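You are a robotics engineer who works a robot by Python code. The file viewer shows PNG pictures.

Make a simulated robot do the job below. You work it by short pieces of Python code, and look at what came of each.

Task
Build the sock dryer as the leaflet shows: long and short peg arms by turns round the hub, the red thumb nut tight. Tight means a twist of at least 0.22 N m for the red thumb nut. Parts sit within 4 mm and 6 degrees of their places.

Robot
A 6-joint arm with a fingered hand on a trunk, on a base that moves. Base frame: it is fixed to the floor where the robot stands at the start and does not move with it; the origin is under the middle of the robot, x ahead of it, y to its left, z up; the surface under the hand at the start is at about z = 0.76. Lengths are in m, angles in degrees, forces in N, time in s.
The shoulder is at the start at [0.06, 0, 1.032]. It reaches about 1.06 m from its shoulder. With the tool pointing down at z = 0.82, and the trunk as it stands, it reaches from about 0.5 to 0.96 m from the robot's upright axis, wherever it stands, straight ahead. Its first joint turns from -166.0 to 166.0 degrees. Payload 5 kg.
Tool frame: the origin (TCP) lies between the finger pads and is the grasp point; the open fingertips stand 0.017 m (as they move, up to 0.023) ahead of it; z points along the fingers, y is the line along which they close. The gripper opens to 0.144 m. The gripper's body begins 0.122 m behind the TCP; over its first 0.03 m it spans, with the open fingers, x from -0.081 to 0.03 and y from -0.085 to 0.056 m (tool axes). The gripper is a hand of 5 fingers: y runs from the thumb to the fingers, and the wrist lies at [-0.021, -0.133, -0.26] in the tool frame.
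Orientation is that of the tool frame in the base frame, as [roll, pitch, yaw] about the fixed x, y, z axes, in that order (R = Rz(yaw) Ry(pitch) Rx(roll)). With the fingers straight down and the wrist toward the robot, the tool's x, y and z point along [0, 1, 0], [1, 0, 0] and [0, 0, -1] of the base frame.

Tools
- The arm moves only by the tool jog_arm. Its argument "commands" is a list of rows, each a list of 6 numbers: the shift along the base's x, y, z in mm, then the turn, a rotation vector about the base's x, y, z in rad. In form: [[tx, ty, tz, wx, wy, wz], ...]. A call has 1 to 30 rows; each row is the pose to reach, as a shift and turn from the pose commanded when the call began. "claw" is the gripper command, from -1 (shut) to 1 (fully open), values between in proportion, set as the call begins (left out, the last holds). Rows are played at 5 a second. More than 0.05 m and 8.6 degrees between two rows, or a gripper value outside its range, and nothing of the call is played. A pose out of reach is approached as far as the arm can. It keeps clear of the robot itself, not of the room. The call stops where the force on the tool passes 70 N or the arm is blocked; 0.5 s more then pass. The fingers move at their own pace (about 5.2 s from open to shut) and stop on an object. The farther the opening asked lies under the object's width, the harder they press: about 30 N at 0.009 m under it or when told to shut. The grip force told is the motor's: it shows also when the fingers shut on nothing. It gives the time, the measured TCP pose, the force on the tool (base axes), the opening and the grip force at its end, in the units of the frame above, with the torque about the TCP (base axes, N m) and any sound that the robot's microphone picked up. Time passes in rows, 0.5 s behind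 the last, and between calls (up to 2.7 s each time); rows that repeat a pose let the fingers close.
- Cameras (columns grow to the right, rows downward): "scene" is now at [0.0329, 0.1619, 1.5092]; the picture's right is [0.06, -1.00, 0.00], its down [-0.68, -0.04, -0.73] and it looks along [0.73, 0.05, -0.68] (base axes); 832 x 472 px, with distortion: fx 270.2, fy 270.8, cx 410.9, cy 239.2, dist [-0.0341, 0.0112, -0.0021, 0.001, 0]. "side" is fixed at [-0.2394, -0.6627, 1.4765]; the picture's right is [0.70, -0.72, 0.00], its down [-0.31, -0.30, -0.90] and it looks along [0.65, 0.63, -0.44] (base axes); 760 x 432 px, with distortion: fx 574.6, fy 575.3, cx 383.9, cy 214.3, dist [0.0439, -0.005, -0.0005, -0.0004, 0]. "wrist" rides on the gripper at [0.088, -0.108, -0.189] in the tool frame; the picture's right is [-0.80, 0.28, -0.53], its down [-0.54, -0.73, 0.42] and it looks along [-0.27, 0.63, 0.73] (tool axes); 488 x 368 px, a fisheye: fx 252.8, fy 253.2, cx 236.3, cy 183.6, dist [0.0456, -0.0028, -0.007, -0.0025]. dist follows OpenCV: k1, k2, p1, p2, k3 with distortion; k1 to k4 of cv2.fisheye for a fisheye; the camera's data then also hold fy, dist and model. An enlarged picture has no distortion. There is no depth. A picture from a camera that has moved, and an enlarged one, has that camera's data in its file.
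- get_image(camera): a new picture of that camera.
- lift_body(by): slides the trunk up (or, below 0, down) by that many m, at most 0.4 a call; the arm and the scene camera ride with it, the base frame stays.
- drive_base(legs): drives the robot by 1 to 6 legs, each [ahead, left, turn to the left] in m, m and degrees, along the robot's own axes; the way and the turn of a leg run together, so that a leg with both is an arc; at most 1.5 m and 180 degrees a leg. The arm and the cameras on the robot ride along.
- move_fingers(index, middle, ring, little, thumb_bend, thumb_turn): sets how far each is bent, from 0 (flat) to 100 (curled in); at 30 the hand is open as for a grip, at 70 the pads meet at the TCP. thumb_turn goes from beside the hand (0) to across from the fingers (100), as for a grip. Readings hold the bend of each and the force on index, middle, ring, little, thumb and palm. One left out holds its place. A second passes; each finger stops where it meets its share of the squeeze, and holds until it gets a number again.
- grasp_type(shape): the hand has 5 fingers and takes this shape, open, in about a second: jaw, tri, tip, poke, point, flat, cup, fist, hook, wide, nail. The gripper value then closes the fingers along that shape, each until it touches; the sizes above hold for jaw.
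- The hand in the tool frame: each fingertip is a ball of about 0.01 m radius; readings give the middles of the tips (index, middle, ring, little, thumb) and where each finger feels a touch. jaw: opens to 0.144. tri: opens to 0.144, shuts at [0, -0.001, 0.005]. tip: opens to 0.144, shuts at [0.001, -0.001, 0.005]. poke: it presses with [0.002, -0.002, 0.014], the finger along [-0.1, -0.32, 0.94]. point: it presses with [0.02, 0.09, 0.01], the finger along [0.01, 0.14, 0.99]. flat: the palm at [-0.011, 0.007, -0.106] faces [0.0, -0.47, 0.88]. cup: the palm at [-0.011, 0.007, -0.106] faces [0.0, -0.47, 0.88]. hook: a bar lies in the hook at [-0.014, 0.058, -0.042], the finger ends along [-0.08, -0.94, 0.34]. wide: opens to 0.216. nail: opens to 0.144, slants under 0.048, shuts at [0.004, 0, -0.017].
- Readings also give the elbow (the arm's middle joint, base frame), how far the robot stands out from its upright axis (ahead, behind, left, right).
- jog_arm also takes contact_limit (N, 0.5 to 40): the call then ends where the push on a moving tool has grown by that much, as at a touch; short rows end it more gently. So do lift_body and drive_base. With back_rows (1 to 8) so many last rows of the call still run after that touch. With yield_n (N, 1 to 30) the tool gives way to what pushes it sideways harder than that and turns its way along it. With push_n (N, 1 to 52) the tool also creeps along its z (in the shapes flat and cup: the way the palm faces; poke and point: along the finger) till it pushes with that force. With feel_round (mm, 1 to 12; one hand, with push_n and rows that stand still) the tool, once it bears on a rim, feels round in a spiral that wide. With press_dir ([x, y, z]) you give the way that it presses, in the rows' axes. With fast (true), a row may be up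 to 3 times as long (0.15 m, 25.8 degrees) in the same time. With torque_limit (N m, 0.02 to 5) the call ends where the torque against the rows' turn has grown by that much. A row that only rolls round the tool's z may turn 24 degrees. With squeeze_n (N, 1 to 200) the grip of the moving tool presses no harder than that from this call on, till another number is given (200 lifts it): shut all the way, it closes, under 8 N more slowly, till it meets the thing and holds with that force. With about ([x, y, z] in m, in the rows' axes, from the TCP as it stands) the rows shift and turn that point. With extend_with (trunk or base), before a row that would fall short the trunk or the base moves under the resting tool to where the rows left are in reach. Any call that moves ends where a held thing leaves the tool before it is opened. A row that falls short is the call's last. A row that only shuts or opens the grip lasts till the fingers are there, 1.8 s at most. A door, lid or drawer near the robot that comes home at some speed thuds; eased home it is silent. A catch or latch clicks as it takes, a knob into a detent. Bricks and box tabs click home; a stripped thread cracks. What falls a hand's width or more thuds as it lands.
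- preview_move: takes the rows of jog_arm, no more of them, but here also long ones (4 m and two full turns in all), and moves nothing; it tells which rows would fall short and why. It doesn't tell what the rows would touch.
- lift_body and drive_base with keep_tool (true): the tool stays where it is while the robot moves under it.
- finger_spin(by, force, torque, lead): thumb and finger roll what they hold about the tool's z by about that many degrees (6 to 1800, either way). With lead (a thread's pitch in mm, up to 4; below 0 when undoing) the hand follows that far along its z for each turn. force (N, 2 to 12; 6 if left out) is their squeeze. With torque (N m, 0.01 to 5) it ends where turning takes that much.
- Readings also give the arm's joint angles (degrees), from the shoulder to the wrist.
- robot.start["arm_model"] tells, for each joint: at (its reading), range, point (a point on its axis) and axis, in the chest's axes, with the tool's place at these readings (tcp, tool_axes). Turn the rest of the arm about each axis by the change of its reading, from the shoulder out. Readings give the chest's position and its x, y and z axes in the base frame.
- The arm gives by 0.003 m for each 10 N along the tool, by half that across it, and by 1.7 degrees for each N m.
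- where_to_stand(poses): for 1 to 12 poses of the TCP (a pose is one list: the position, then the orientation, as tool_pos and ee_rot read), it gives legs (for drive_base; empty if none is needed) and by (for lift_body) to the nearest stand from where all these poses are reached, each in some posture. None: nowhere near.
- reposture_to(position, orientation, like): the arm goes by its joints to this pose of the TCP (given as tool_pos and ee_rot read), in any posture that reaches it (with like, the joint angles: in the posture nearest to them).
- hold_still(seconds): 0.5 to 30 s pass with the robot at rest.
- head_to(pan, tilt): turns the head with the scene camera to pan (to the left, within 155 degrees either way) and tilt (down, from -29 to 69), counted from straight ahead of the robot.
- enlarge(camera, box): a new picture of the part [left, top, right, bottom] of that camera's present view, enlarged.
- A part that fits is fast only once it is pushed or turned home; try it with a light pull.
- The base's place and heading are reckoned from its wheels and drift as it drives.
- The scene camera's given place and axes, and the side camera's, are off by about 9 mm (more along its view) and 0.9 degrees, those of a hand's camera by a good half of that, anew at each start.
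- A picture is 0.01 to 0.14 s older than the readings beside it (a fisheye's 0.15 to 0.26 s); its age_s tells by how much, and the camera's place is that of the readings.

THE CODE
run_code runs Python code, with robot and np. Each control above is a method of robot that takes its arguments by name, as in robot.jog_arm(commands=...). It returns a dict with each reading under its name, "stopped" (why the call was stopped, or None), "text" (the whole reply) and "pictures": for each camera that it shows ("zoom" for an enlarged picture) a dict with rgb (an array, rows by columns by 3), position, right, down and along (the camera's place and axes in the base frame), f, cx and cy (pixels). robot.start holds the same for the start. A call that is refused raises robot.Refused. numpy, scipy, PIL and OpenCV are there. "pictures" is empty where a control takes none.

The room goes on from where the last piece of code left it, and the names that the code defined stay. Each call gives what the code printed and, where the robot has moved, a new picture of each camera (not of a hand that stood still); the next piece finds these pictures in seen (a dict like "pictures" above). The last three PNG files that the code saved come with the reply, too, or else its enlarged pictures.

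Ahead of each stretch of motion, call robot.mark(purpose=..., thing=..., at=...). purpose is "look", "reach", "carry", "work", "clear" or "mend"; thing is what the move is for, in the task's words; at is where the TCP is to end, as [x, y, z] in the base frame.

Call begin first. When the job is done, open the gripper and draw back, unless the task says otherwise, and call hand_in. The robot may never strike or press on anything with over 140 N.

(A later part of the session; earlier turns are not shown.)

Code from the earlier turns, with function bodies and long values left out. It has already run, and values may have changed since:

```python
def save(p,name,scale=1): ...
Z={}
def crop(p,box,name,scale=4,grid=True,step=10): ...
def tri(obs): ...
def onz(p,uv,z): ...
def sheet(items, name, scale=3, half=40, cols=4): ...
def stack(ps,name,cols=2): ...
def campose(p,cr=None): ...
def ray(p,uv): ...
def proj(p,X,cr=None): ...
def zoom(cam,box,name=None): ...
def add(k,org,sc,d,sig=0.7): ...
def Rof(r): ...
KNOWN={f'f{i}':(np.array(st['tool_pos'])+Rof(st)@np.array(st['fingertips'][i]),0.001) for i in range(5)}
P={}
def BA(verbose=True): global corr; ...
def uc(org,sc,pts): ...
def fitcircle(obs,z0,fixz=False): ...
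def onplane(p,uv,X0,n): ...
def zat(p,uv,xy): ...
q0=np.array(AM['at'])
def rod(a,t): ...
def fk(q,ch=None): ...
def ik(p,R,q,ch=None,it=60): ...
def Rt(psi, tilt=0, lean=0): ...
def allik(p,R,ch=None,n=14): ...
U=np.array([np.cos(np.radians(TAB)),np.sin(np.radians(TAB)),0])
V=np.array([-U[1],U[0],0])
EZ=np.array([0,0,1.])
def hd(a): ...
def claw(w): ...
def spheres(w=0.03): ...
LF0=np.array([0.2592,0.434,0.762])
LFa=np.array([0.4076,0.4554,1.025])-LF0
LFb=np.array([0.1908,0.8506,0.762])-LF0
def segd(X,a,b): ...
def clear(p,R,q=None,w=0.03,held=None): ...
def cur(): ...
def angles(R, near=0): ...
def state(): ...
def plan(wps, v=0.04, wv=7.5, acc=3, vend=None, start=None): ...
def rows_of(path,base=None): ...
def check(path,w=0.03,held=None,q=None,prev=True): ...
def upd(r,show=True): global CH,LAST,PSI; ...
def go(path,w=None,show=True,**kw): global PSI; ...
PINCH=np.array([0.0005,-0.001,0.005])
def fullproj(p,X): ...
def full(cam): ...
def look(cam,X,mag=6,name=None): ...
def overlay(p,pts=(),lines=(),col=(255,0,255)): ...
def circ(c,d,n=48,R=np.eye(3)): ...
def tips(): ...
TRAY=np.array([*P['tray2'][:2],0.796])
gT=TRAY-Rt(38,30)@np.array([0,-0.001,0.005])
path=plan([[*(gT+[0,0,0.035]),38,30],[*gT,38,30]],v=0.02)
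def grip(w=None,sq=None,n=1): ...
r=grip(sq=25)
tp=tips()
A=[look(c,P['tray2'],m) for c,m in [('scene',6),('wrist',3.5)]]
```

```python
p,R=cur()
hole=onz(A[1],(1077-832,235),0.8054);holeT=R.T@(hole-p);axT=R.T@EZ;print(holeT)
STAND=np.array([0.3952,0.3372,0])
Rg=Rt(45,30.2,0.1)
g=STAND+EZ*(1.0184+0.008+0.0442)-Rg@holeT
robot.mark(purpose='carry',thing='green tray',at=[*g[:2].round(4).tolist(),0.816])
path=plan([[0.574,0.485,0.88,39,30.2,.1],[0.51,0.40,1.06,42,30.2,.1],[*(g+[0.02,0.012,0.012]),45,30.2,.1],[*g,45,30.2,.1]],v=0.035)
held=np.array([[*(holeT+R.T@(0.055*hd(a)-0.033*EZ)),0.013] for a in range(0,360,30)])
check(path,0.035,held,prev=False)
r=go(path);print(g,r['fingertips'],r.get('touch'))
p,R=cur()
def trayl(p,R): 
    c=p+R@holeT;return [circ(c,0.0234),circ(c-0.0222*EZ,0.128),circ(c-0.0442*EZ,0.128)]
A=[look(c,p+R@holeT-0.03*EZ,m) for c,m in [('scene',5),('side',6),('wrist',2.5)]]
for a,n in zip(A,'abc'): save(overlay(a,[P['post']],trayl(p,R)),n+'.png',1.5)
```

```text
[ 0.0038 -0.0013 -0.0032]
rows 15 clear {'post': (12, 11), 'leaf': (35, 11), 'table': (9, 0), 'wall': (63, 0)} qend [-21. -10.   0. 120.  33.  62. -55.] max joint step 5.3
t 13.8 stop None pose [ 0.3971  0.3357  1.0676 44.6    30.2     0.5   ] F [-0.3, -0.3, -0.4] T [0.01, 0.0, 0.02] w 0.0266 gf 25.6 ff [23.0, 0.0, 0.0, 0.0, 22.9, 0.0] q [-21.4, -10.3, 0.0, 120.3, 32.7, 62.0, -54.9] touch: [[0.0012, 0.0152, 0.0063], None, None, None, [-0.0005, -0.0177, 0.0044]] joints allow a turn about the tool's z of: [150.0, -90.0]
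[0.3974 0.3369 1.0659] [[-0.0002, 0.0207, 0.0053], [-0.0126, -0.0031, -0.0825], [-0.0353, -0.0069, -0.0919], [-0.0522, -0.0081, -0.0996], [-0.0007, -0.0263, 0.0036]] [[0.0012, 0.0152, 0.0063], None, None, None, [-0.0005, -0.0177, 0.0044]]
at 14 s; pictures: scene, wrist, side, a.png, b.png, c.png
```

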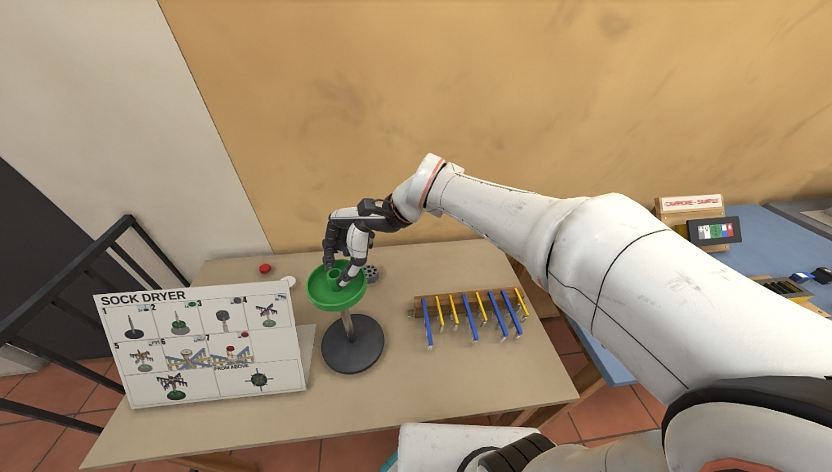

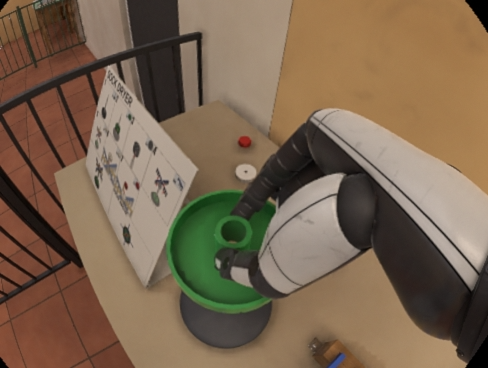

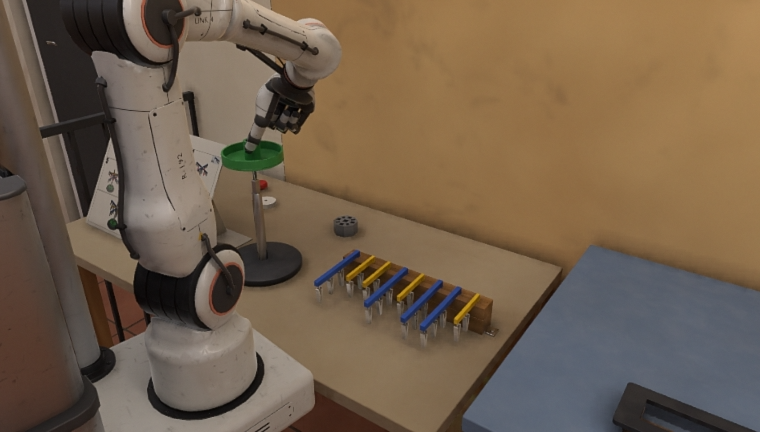

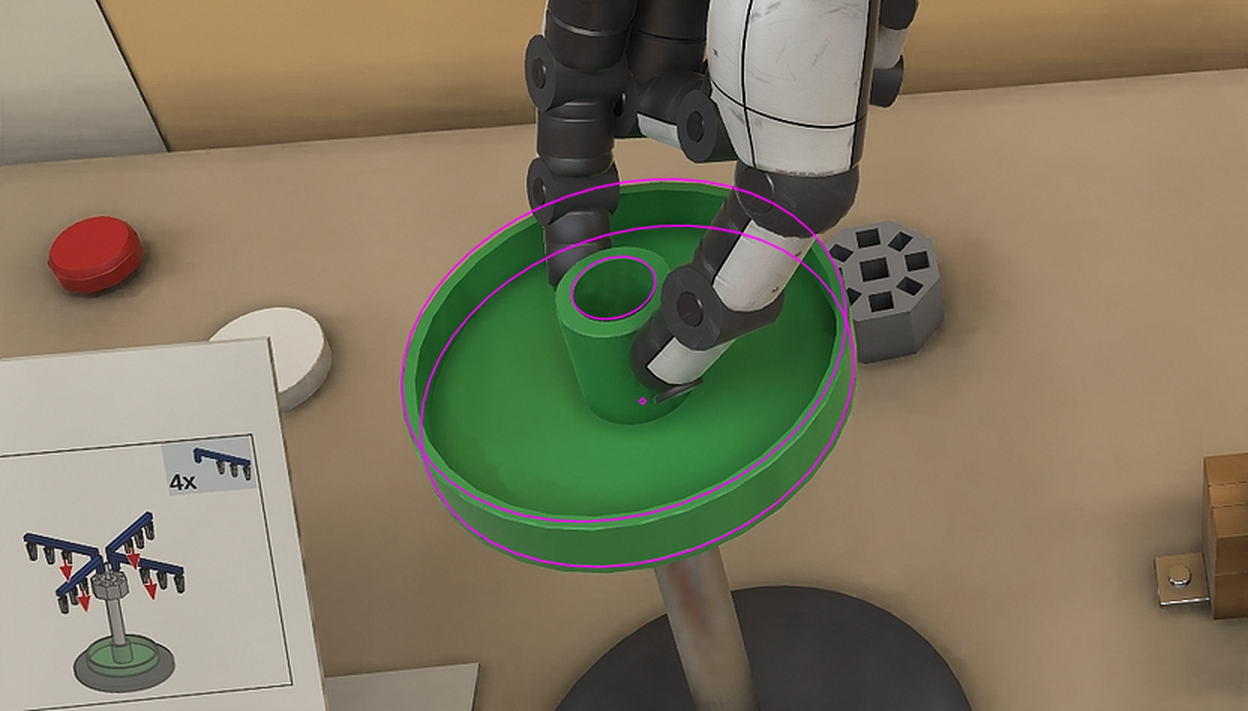

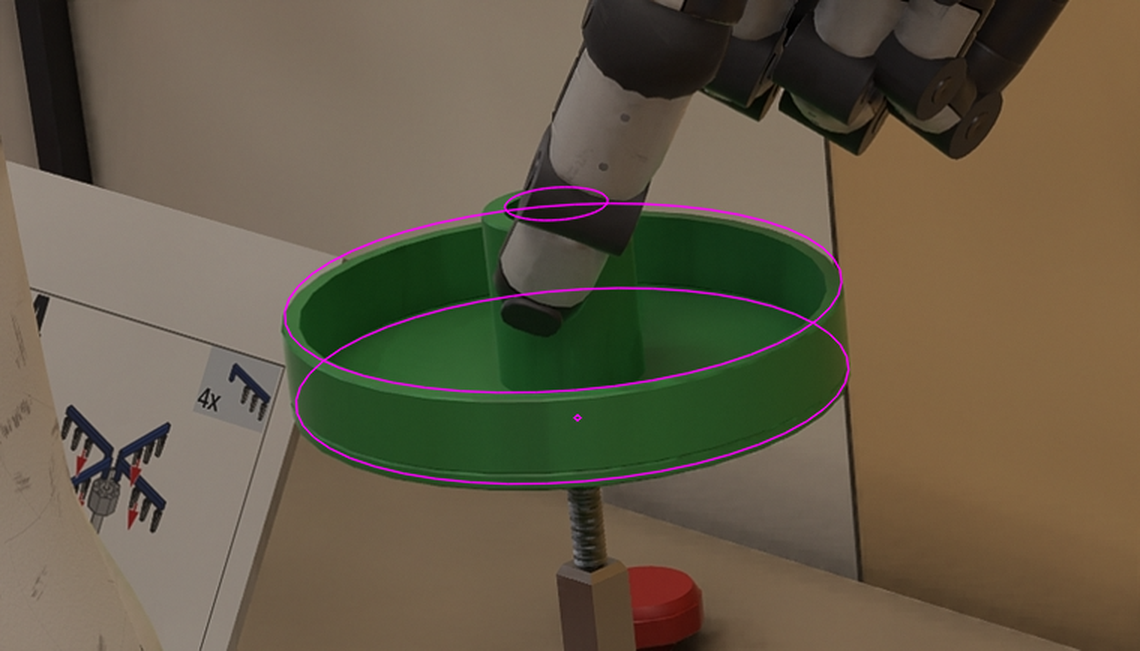

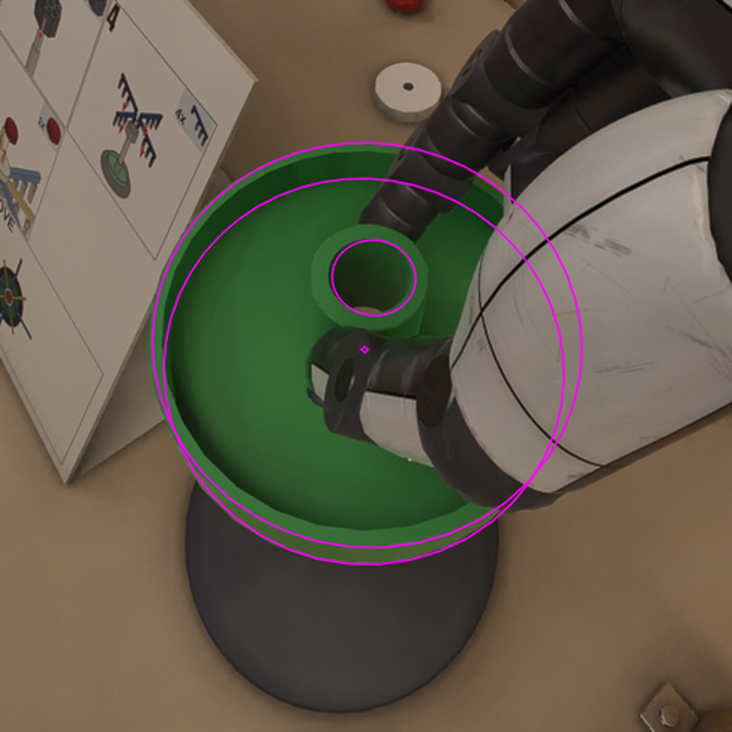

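```python
X,e=tri([(A[0],uc((0,0),1.5,(613.5,288))),(A[1],uc((0,0),1.5,(556.5,208)))]);print(X,e,p+R@holeT)
d=STAND-X;d[2]=0
s=state()
def rel(dx=(0,0,0),da=(0,0,0),s=None):
    s=state() if s is None else s;return s+np.r_[dx,da]
r=go(plan([rel(d-0.01*EZ),rel(d-0.07*EZ)],v=0.016))
r=go(plan([rel(-0.06*EZ)],v=0.005,acc=1),contact_limit=4)
p,R=cur()
A=[look(c,p+R@holeT-0.0*EZ,m) for c,m in [('scene',5),('side',5),('wrist',2.5)]]
stack(A,'a.png',2)
```

```text
[0.3954 0.3363 1.0711] [0.19, 0.19] [0.395  0.336  1.0723]
t 15.4 stop None pose [ 0.3979  0.3359  0.9973 44.8    30.2     0.5   ] F [0.5, 0.2, -1.2] T [-0.01, -0.01, 0.03] w 0.0266 gf 24.8 ff [22.9, 0.0, 0.0, 0.1, 22.9, 0.0] q [-21.5, -6.0, 0.0, 126.5, 42.0, 54.5, -63.4] touch: [[0.0, 0.015, 0.0063], None, None, None, [0.0003, -0.0175, 0.0036]] joints allow a turn about the tool's z of: [250.0, -90.0]
t 18.5 stop None pose [ 0.3981  0.336   0.9371 44.8    30.2     0.4   ] F [2.7, 0.5, 0.5] T [0.01, -0.02, -0.02] w 0.0266 gf 25.0 ff [24.7, 0.0, 0.0, 0.0, 22.5, 0.0] q [-21.5, -0.8, 0.0, 130.6, 52.1, 48.9, -73.5] touch: [[0.0007, 0.0153, 0.0059], None, None, None, [-0.0009, -0.0177, 0.0043]] joints allow a turn about the tool's z of: [20.0, -80.0]
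at 19 s; pictures: scene, wrist, side, a.png
```

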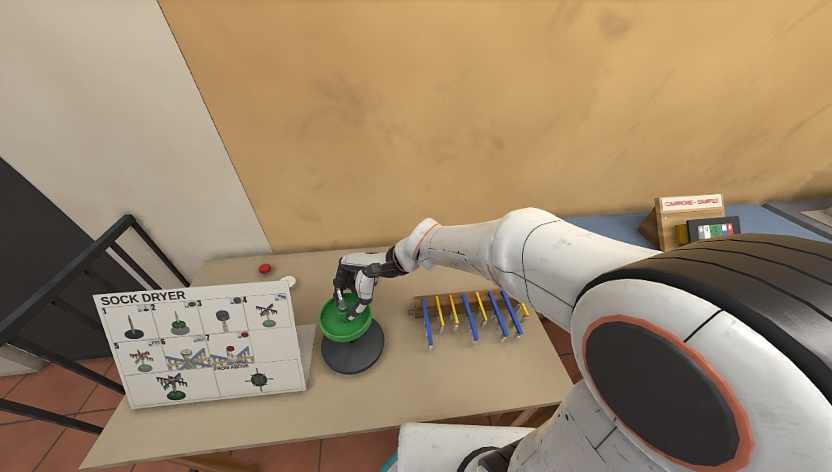

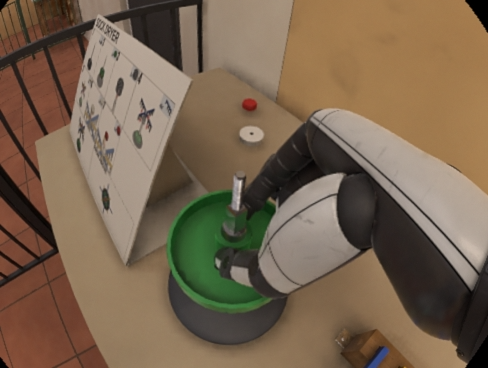

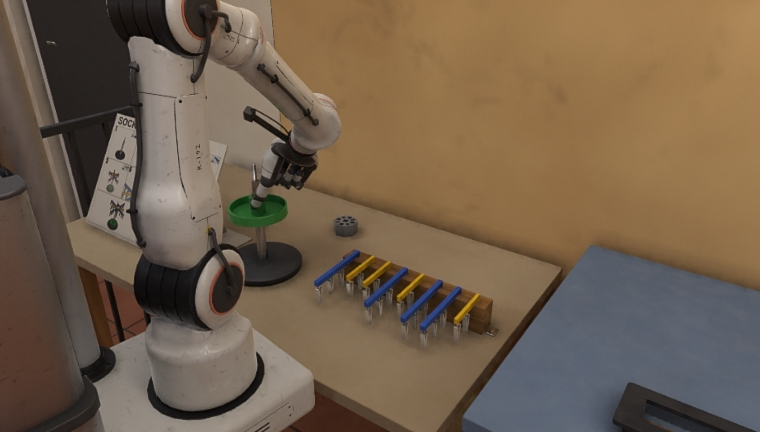

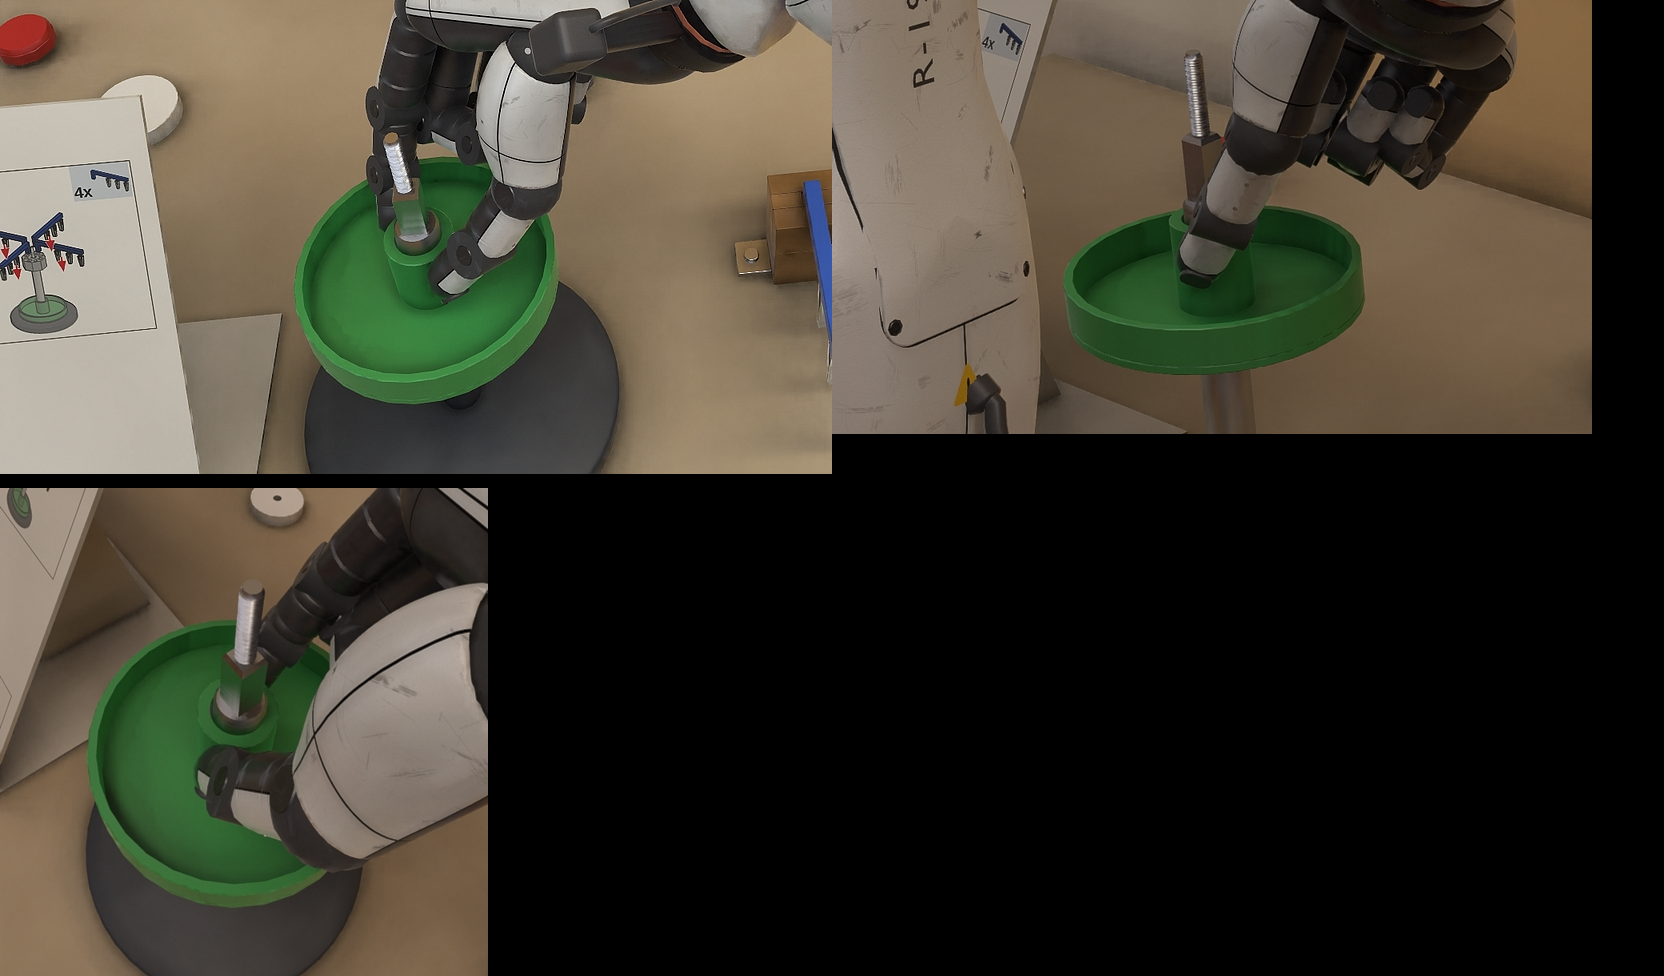

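```python
s=state()
r=go(plan([rel([0.0005,0.0002,-0.01]),rel([0.0005,0.0002,0.811-s[2]])],v=0.005,acc=2),contact_limit=5)
p,R=cur()
A=[look(c,p+0.04*EZ,m) for c,m in [('scene',3.5),('side',3),('wrist',1.6)]]
stack(A,'a.png',2)
```

```text
t 24.2 stop stopped in row 26: the force on the tool changed by as much as was asked; the commanded pose now lies on the row's line, as far along as the tool got pose [ 0.398  0.337  0.823 44.8   30.1    0.4  ] F [1.5, -1.0, -0.2] T [0.03, -0.02, -0.03] w 0.0266 gf 24.6 ff [24.0, 0.1, 0.1, 0.1, 23.6, 0.0] q [-21.5, 14.0, 0.0, 133.9, 75.1, 43.4, -99.7] touch: [[0.0017, 0.0151, 0.0067], None, None, None, [0.0003, -0.0185, 0.0032]] joints allow a turn about the tool's z of: [20.0, -80.0] stopped in row 26: the force on the tool changed by as much as was asked; the commanded pose now lies on the row's line, as far along as the tool got
at 24 s; pictures: scene, wrist, side, a.png
```

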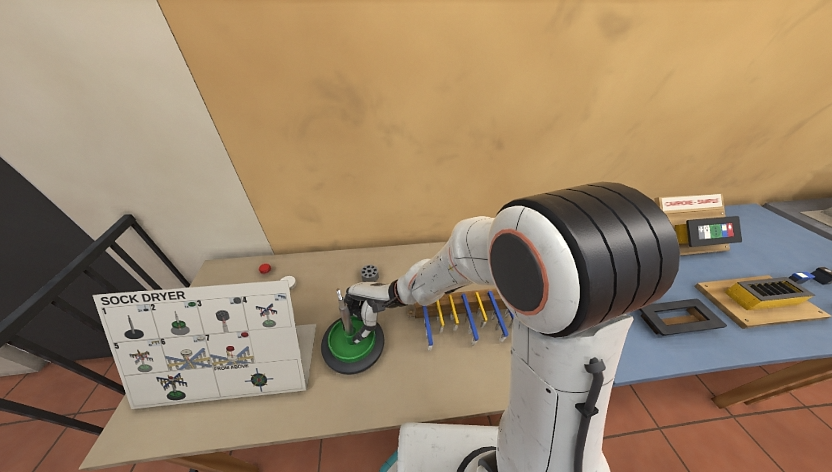

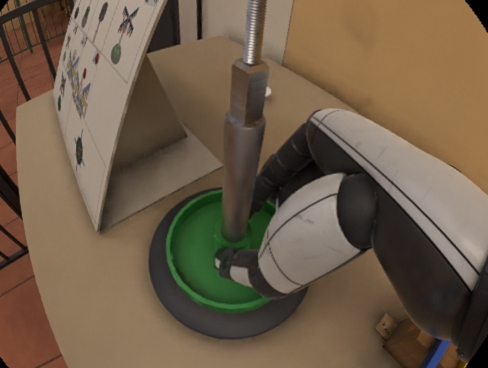

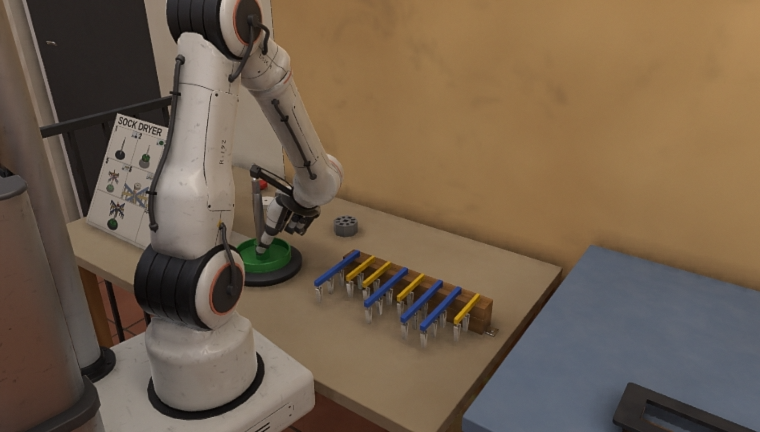

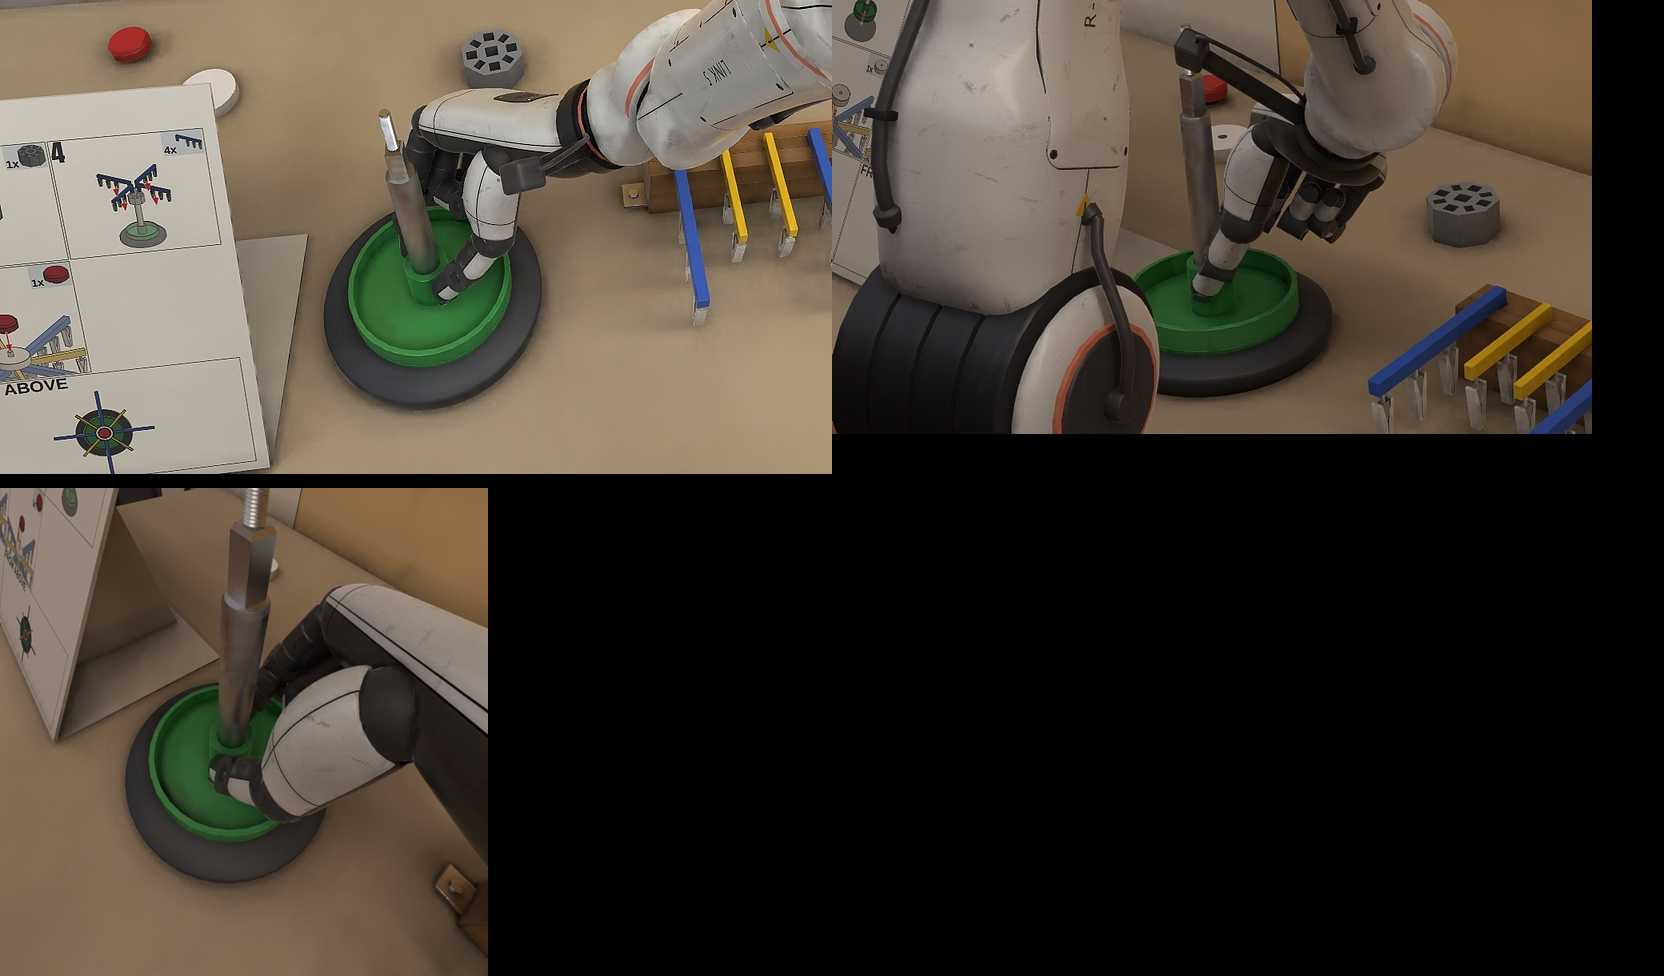

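```python
a=look('side',STAND+0.785*EZ+0.02*hd(-40),6)
save(overlay(a,[],[circ(STAND+0.761*EZ,0.18),circ(STAND+0.781*EZ,0.18)]),'a.png',1.8)
save(np.clip(a['rgb']*2.0,0,255).astype(np.uint8),'b.png',1.8)
Z['w10']=look('wrist',STAND+0.968*EZ,4.5);save(Z['w10'],'c.png',2)
```

```text
at 24 s; pictures: a.png, b.png, c.png
```

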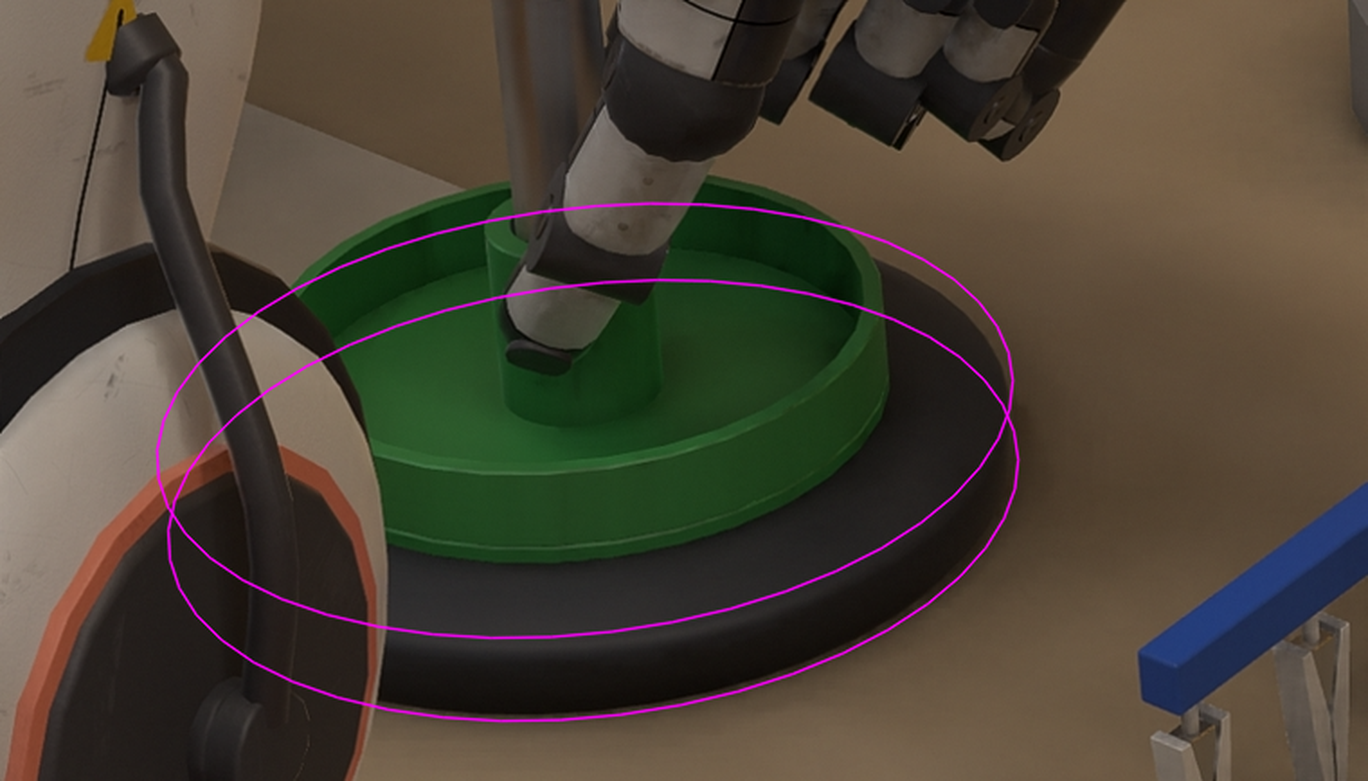

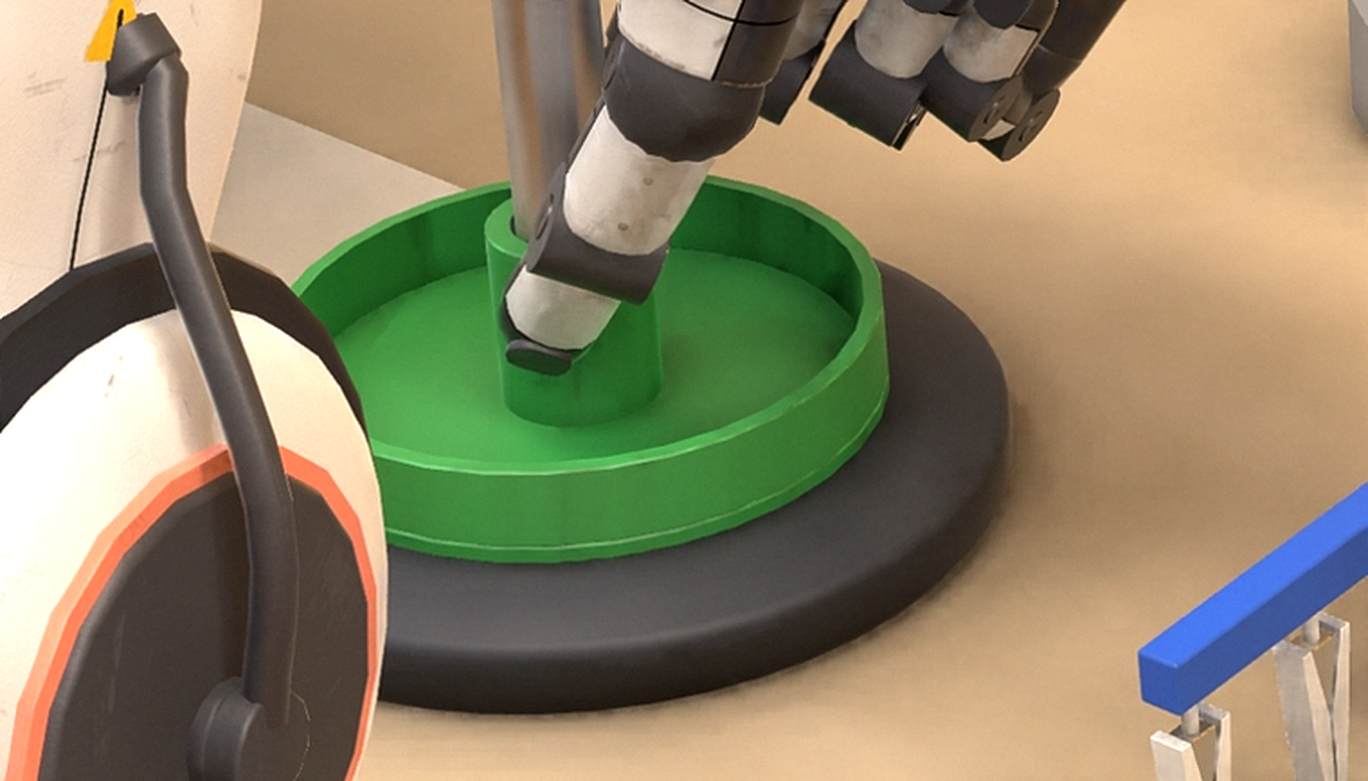

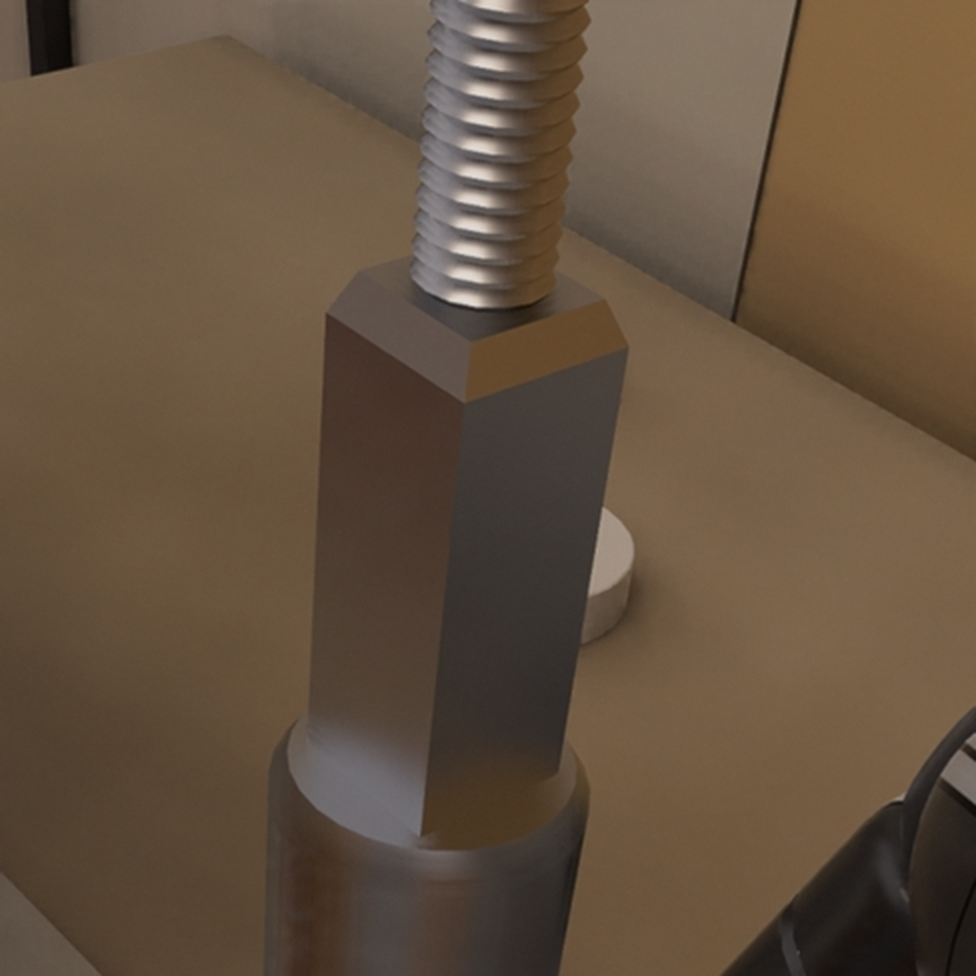

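```python
def sqfit(p,uvs,z=0.9793):
    a,b,c=[onz(p,u,z) for u in uvs]
    print('yaw',np.degrees(np.arctan2(*(c-b)[[1,0]])),np.degrees(np.arctan2(*(a-b)[[1,0]]))-90,'side',np.linalg.norm(a-b),np.linalg.norm(c-b),'ctr',(a+c)/2)
sqfit(Z['w10'],uc((0,0),2,[(326,314),(465,404),(628,348)]))
def leafd(X):
    D=np.atleast_2d(X)-LF0;return np.linalg.norm(D-np.clip(D@LFa/(LFa@LFa),0,1)[:,None]*LFa-np.clip(D@LFb/(LFb@LFb),0,1)[:,None]*LFb,axis=1).min()
S0=STAND.copy()
for du,dv in [(0,0),(-0.036,-0.030),(-0.04,-0.024),(-0.03,-0.036)]:
    STAND=S0+du*U+dv*V
    arm=np.array([STAND+rr*V+z*EZ for rr in np.linspace(0.02,0.16,30) for z in np.linspace(0.932,1.04,30)])
    print(du,dv,'arm-leaf',round(leafd(arm)*1000-5))
STAND=S0-0.038*U-0.027*V
q=q0.copy()
for seq in [[-80.5,-35.5,9.5,54.5],[-80.5,-125.5,-170.5,-215.5,-260.5]]:
  q=np.array([-57,-9,0,123,-57,60,64.])
  for phi in seq:
    for z in [1.02,0.989]:
        p=STAND+0.048*hd(phi)+z*EZ;q,ok=ik(p,Rt(phi+90),q);print(phi,z,ok,q.round(),{k:round(v*1000) for k,v in clear(p,Rt(phi+90),q,0.025).items()})
dS=STAND-S0;STAND=S0;print(dS)
print(robot.preview_move(commands=rows_of(plan([rel(dS)],v=0.005)))['text'])
```

```text
yaw 9.859833125070036 10.146756289376341 side 0.011836506154990177 0.011890620881315359 ctr [0.3951 0.339  0.9793]
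0 0 arm-leaf -4
-0.036 -0.03 arm-leaf 8
-0.04 -0.024 arm-leaf 11
-0.03 -0.036 arm-leaf 3
-80.5 1.02 True [-50. -26.   0. 134. -46.  55.  42.] {'post': 30, 'leaf': 170, 'table': 243, 'wall': 345}
-80.5 0.989 True [-50. -25.   0. 137. -48.  50.  47.] {'post': 30, 'leaf': 164, 'table': 212, 'wall': 345}
-35.5 1.02 True [-29. -19.   0. 128.  12.  46. -52.] {'post': 30, 'leaf': 122, 'table': 243, 'wall': 290}
-35.5 0.989 True [-29. -17.   0. 131.  17.  40. -54.] {'post': 30, 'leaf': 110, 'table': 212, 'wall': 290}
9.5 1.02 True [ -25.   -1.    0.  111.   18.   76. -112.] {'post': 30, 'leaf': 83, 'table': 243, 'wall': 301}
9.5 0.989 True [ -25.    1.    0.  114.   21.   72. -114.] {'post': 30, 'leaf': 75, 'table': 212, 'wall': 301}
54.5 1.02 True [ -32.   15.    0.   92.   -1.  108. -153.] {'post': 30, 'leaf': 49, 'table': 243, 'wall': 233}
54.5 0.989 True [ -32.   16.    0.   95.    1.  104. -153.] {'post': 30, 'leaf': 30, 'table': 212, 'wall': 233}
-80.5 1.02 True [-50. -26.   0. 134. -46.  55.  42.] {'post': 30, 'leaf': 170, 'table': 243, 'wall': 345}
-80.5 0.989 True [-50. -25.   0. 137. -48.  50.  47.] {'post': 30, 'leaf': 164, 'table': 212, 'wall': 345}
-125.5 1.02 True [-65. -13.   0. 123. -66.  96.  81.] {'post': 30, 'leaf': 175, 'table': 243, 'wall': 391}
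-125.5 0.989 True [-65. -11.   0. 126. -64.  91.  86.] {'post': 30, 'leaf': 167, 'table': 212, 'wall': 391}
-170.5 1.02 True [-63.   6.   0. 104. -66. 126. 101.] {'post': 30, 'leaf': 141, 'table': 243, 'wall': 358}
-170.5 0.989 True [-63.   7.   0. 106. -62. 120. 106.] {'post': 30, 'leaf': 131, 'table': 212, 'wall': 358}
-215.5 1.02 True [-54.  19.   0.  87. -58. 145. 122.] {'post': 30, 'leaf': 102, 'table': 243, 'wall': 289}
-215.5 0.989 True [-54.  20.   0.  90. -52. 137. 128.] {'post': 30, 'leaf': 90, 'table': 212, 'wall': 289}
-260.5 1.02 True [-43.  22.   0.  82. -31. 136. 163.] {'post': 30, 'leaf': 85, 'table': 243, 'wall': 243}
-260.5 0.989 True [-43.  23.   0.  85. -27. 130. 166.] {'post': 30, 'leaf': 71, 'table': 212, 'wall': 243}
[-0.033  -0.0329  0.    ]
every row is in reach
fingertips at the last pose, as now bent (base frame): [[0.377, 0.321, 0.817], [0.399, 0.266, 0.887], [0.415, 0.245, 0.884], [0.426, 0.232, 0.882], [0.345, 0.288, 0.818]]
at 24 s; pictures: scene, wrist, side
```

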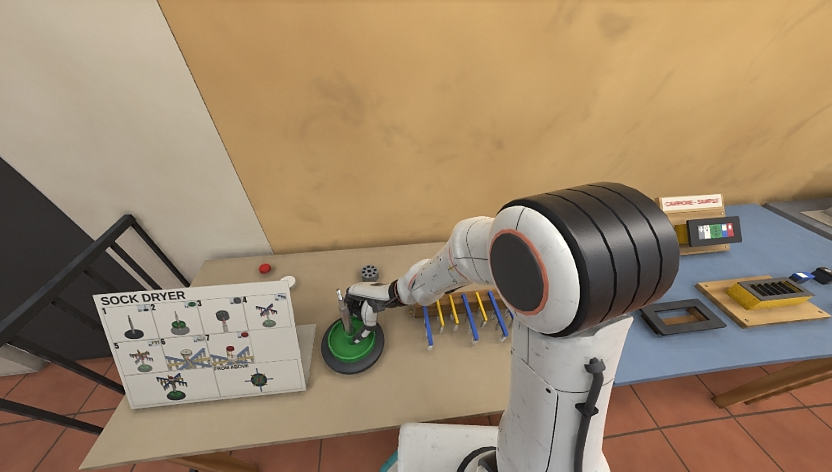

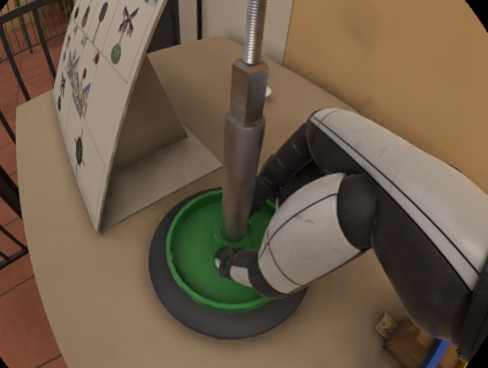

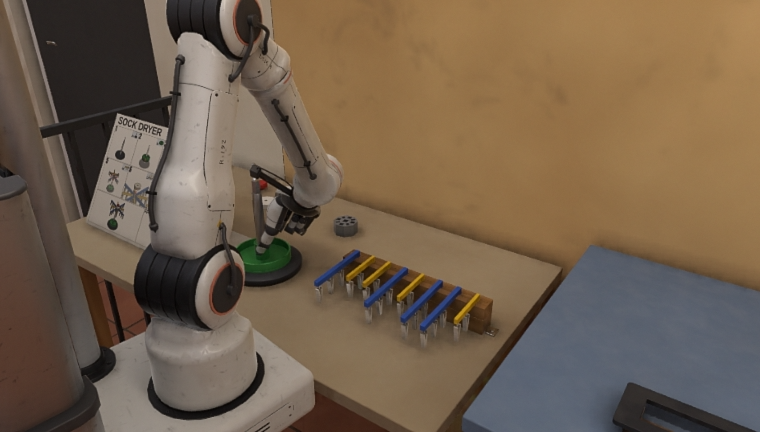

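```python
dS=-0.041*U-0.022*V
robot.mark(purpose='work',thing='sock dryer stand (slide clear of the leaflet)',at=(cur()[0]+dS).round(4).tolist())
r=go(plan([rel(dS)],v=0.004,acc=3),contact_limit=24)
def findpost(guess):
    return [look(c,guess+0.99*EZ,6) for c in ['scene','side']]
A=findpost(STAND+dS)
for a,n in zip(A,'ab'): save(overlay(a,[STAND+1.0184*EZ,STAND+dS+1.0184*EZ]),n+'.png',1.5)
```

```text
t 27.4 stop None pose [ 0.3661  0.311   0.8234 44.8    30.2    -0.5   ] F [13.0, 10.0, -1.0] T [0.2, -0.19, -0.1] w 0.0259 gf 24.8 ff [32.5, 0.0, 0.0, 0.0, 17.1, 0.1] q [-19.3, 9.0, 0.0, 141.1, 77.1, 44.7, -104.7] touch: [[-0.0008, 0.0226, 0.0067], None, None, None, [-0.0023, -0.0104, 0.0036]] joints allow a turn about the tool's z of: [20.0, -70.0]
at 27 s; pictures: scene, wrist, side, a.png, b.png
```

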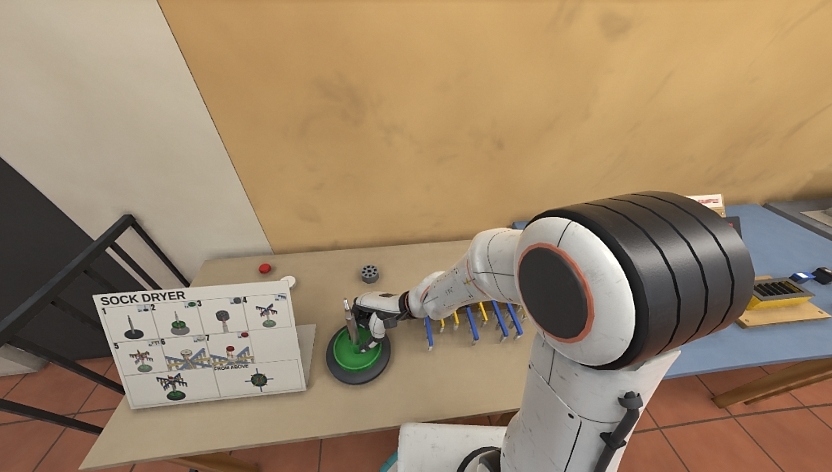

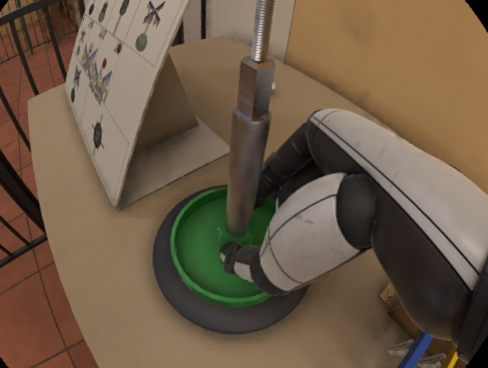

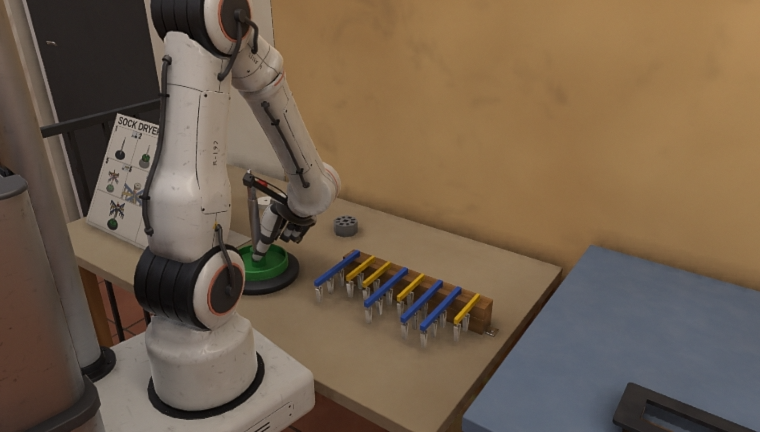

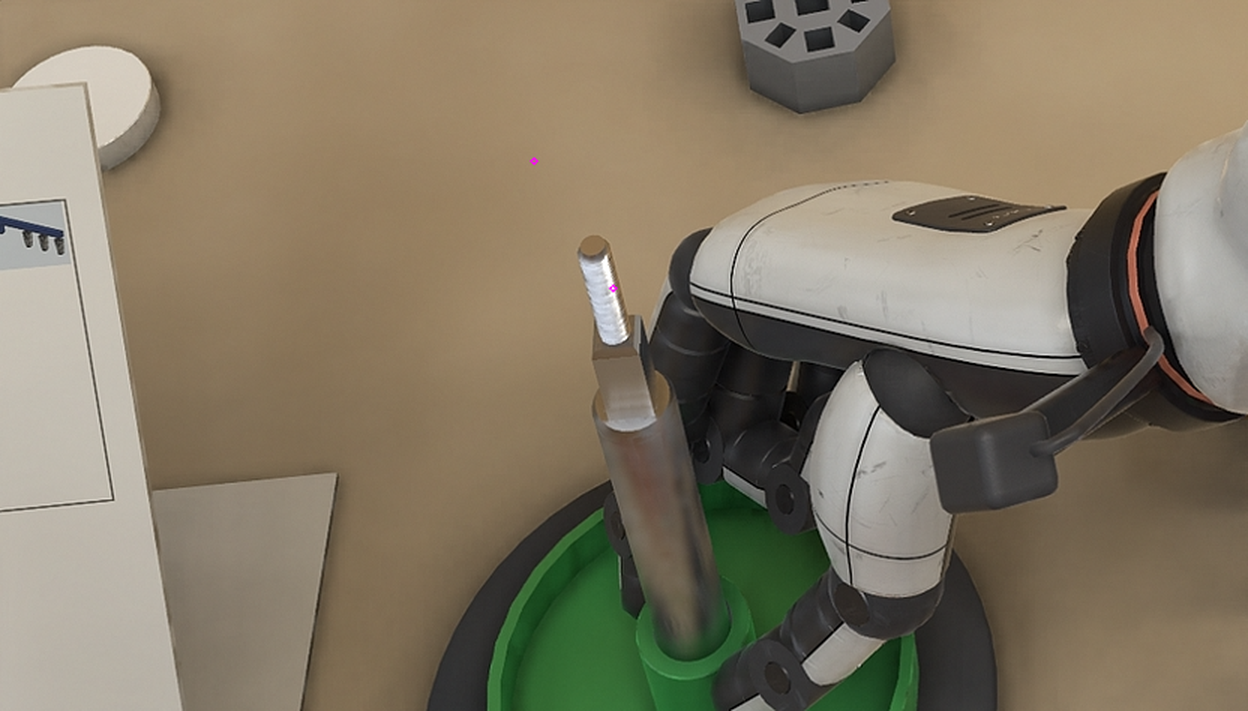

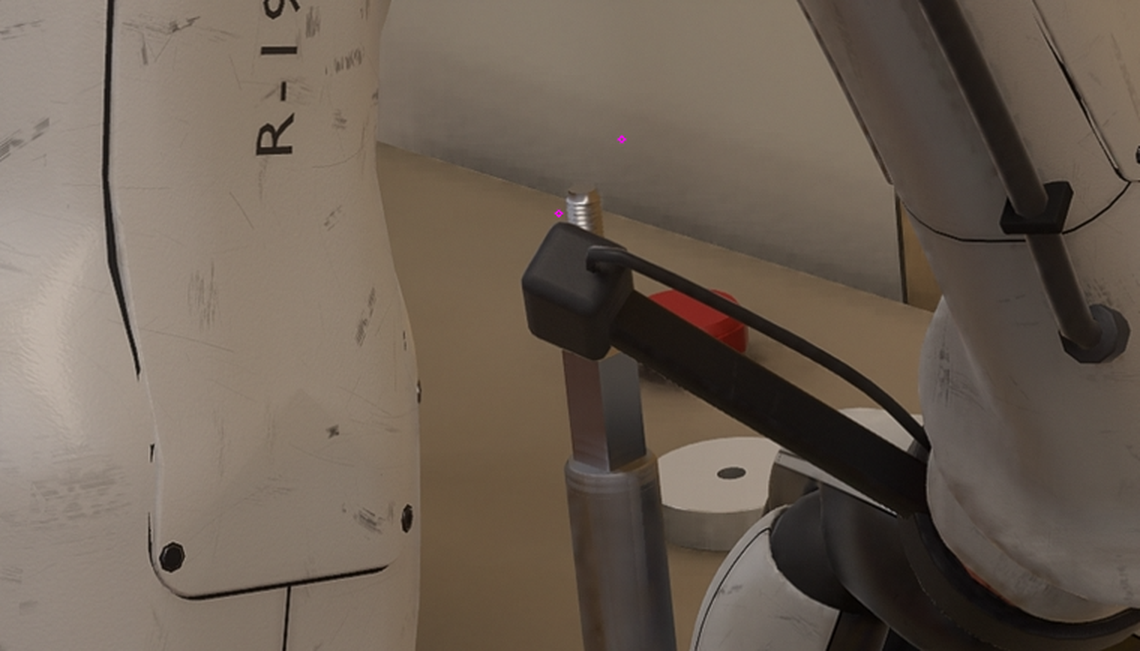

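```python
X,e=tri([(A[0],uc((0,0),1.5,(593,246))),(A[1],uc((0,0),1.5,(582,189)))]);print(X,e)
d=S0+dS-X;d[2]=0;print(d)
r=go(plan([rel(d)],v=0.004,acc=2),contact_limit=15)
A=findpost(S0+dS)
Z['w11']=look('wrist',S0+dS+0.968*EZ,4.5)
stack([overlay(a,[S0+dS+1.0184*EZ]) for a in A],'a.png',2)
save(Z['w11'],'c.png',2)
```

```text
[0.3699 0.3161 1.0189] [0.02, 0.02]
[-0.0115 -0.0074  0.    ]
t 28.9 stop None pose [ 0.3544  0.3045  0.8237 44.8    30.2    -0.5   ] F [14.2, 9.8, -1.5] T [0.21, -0.21, -0.08] w 0.0262 gf 25.2 ff [32.1, 0.1, 0.1, 0.1, 16.0, 0.1] q [-18.7, 7.4, 0.0, 143.3, 77.2, 45.1, -105.8] touch: [[-0.0012, 0.0227, 0.0073], None, None, None, [-0.0019, -0.0109, 0.0027]] joints allow a turn about the tool's z of: [20.0, -70.0]
at 29 s; pictures: scene, wrist, side, a.png, c.png
```

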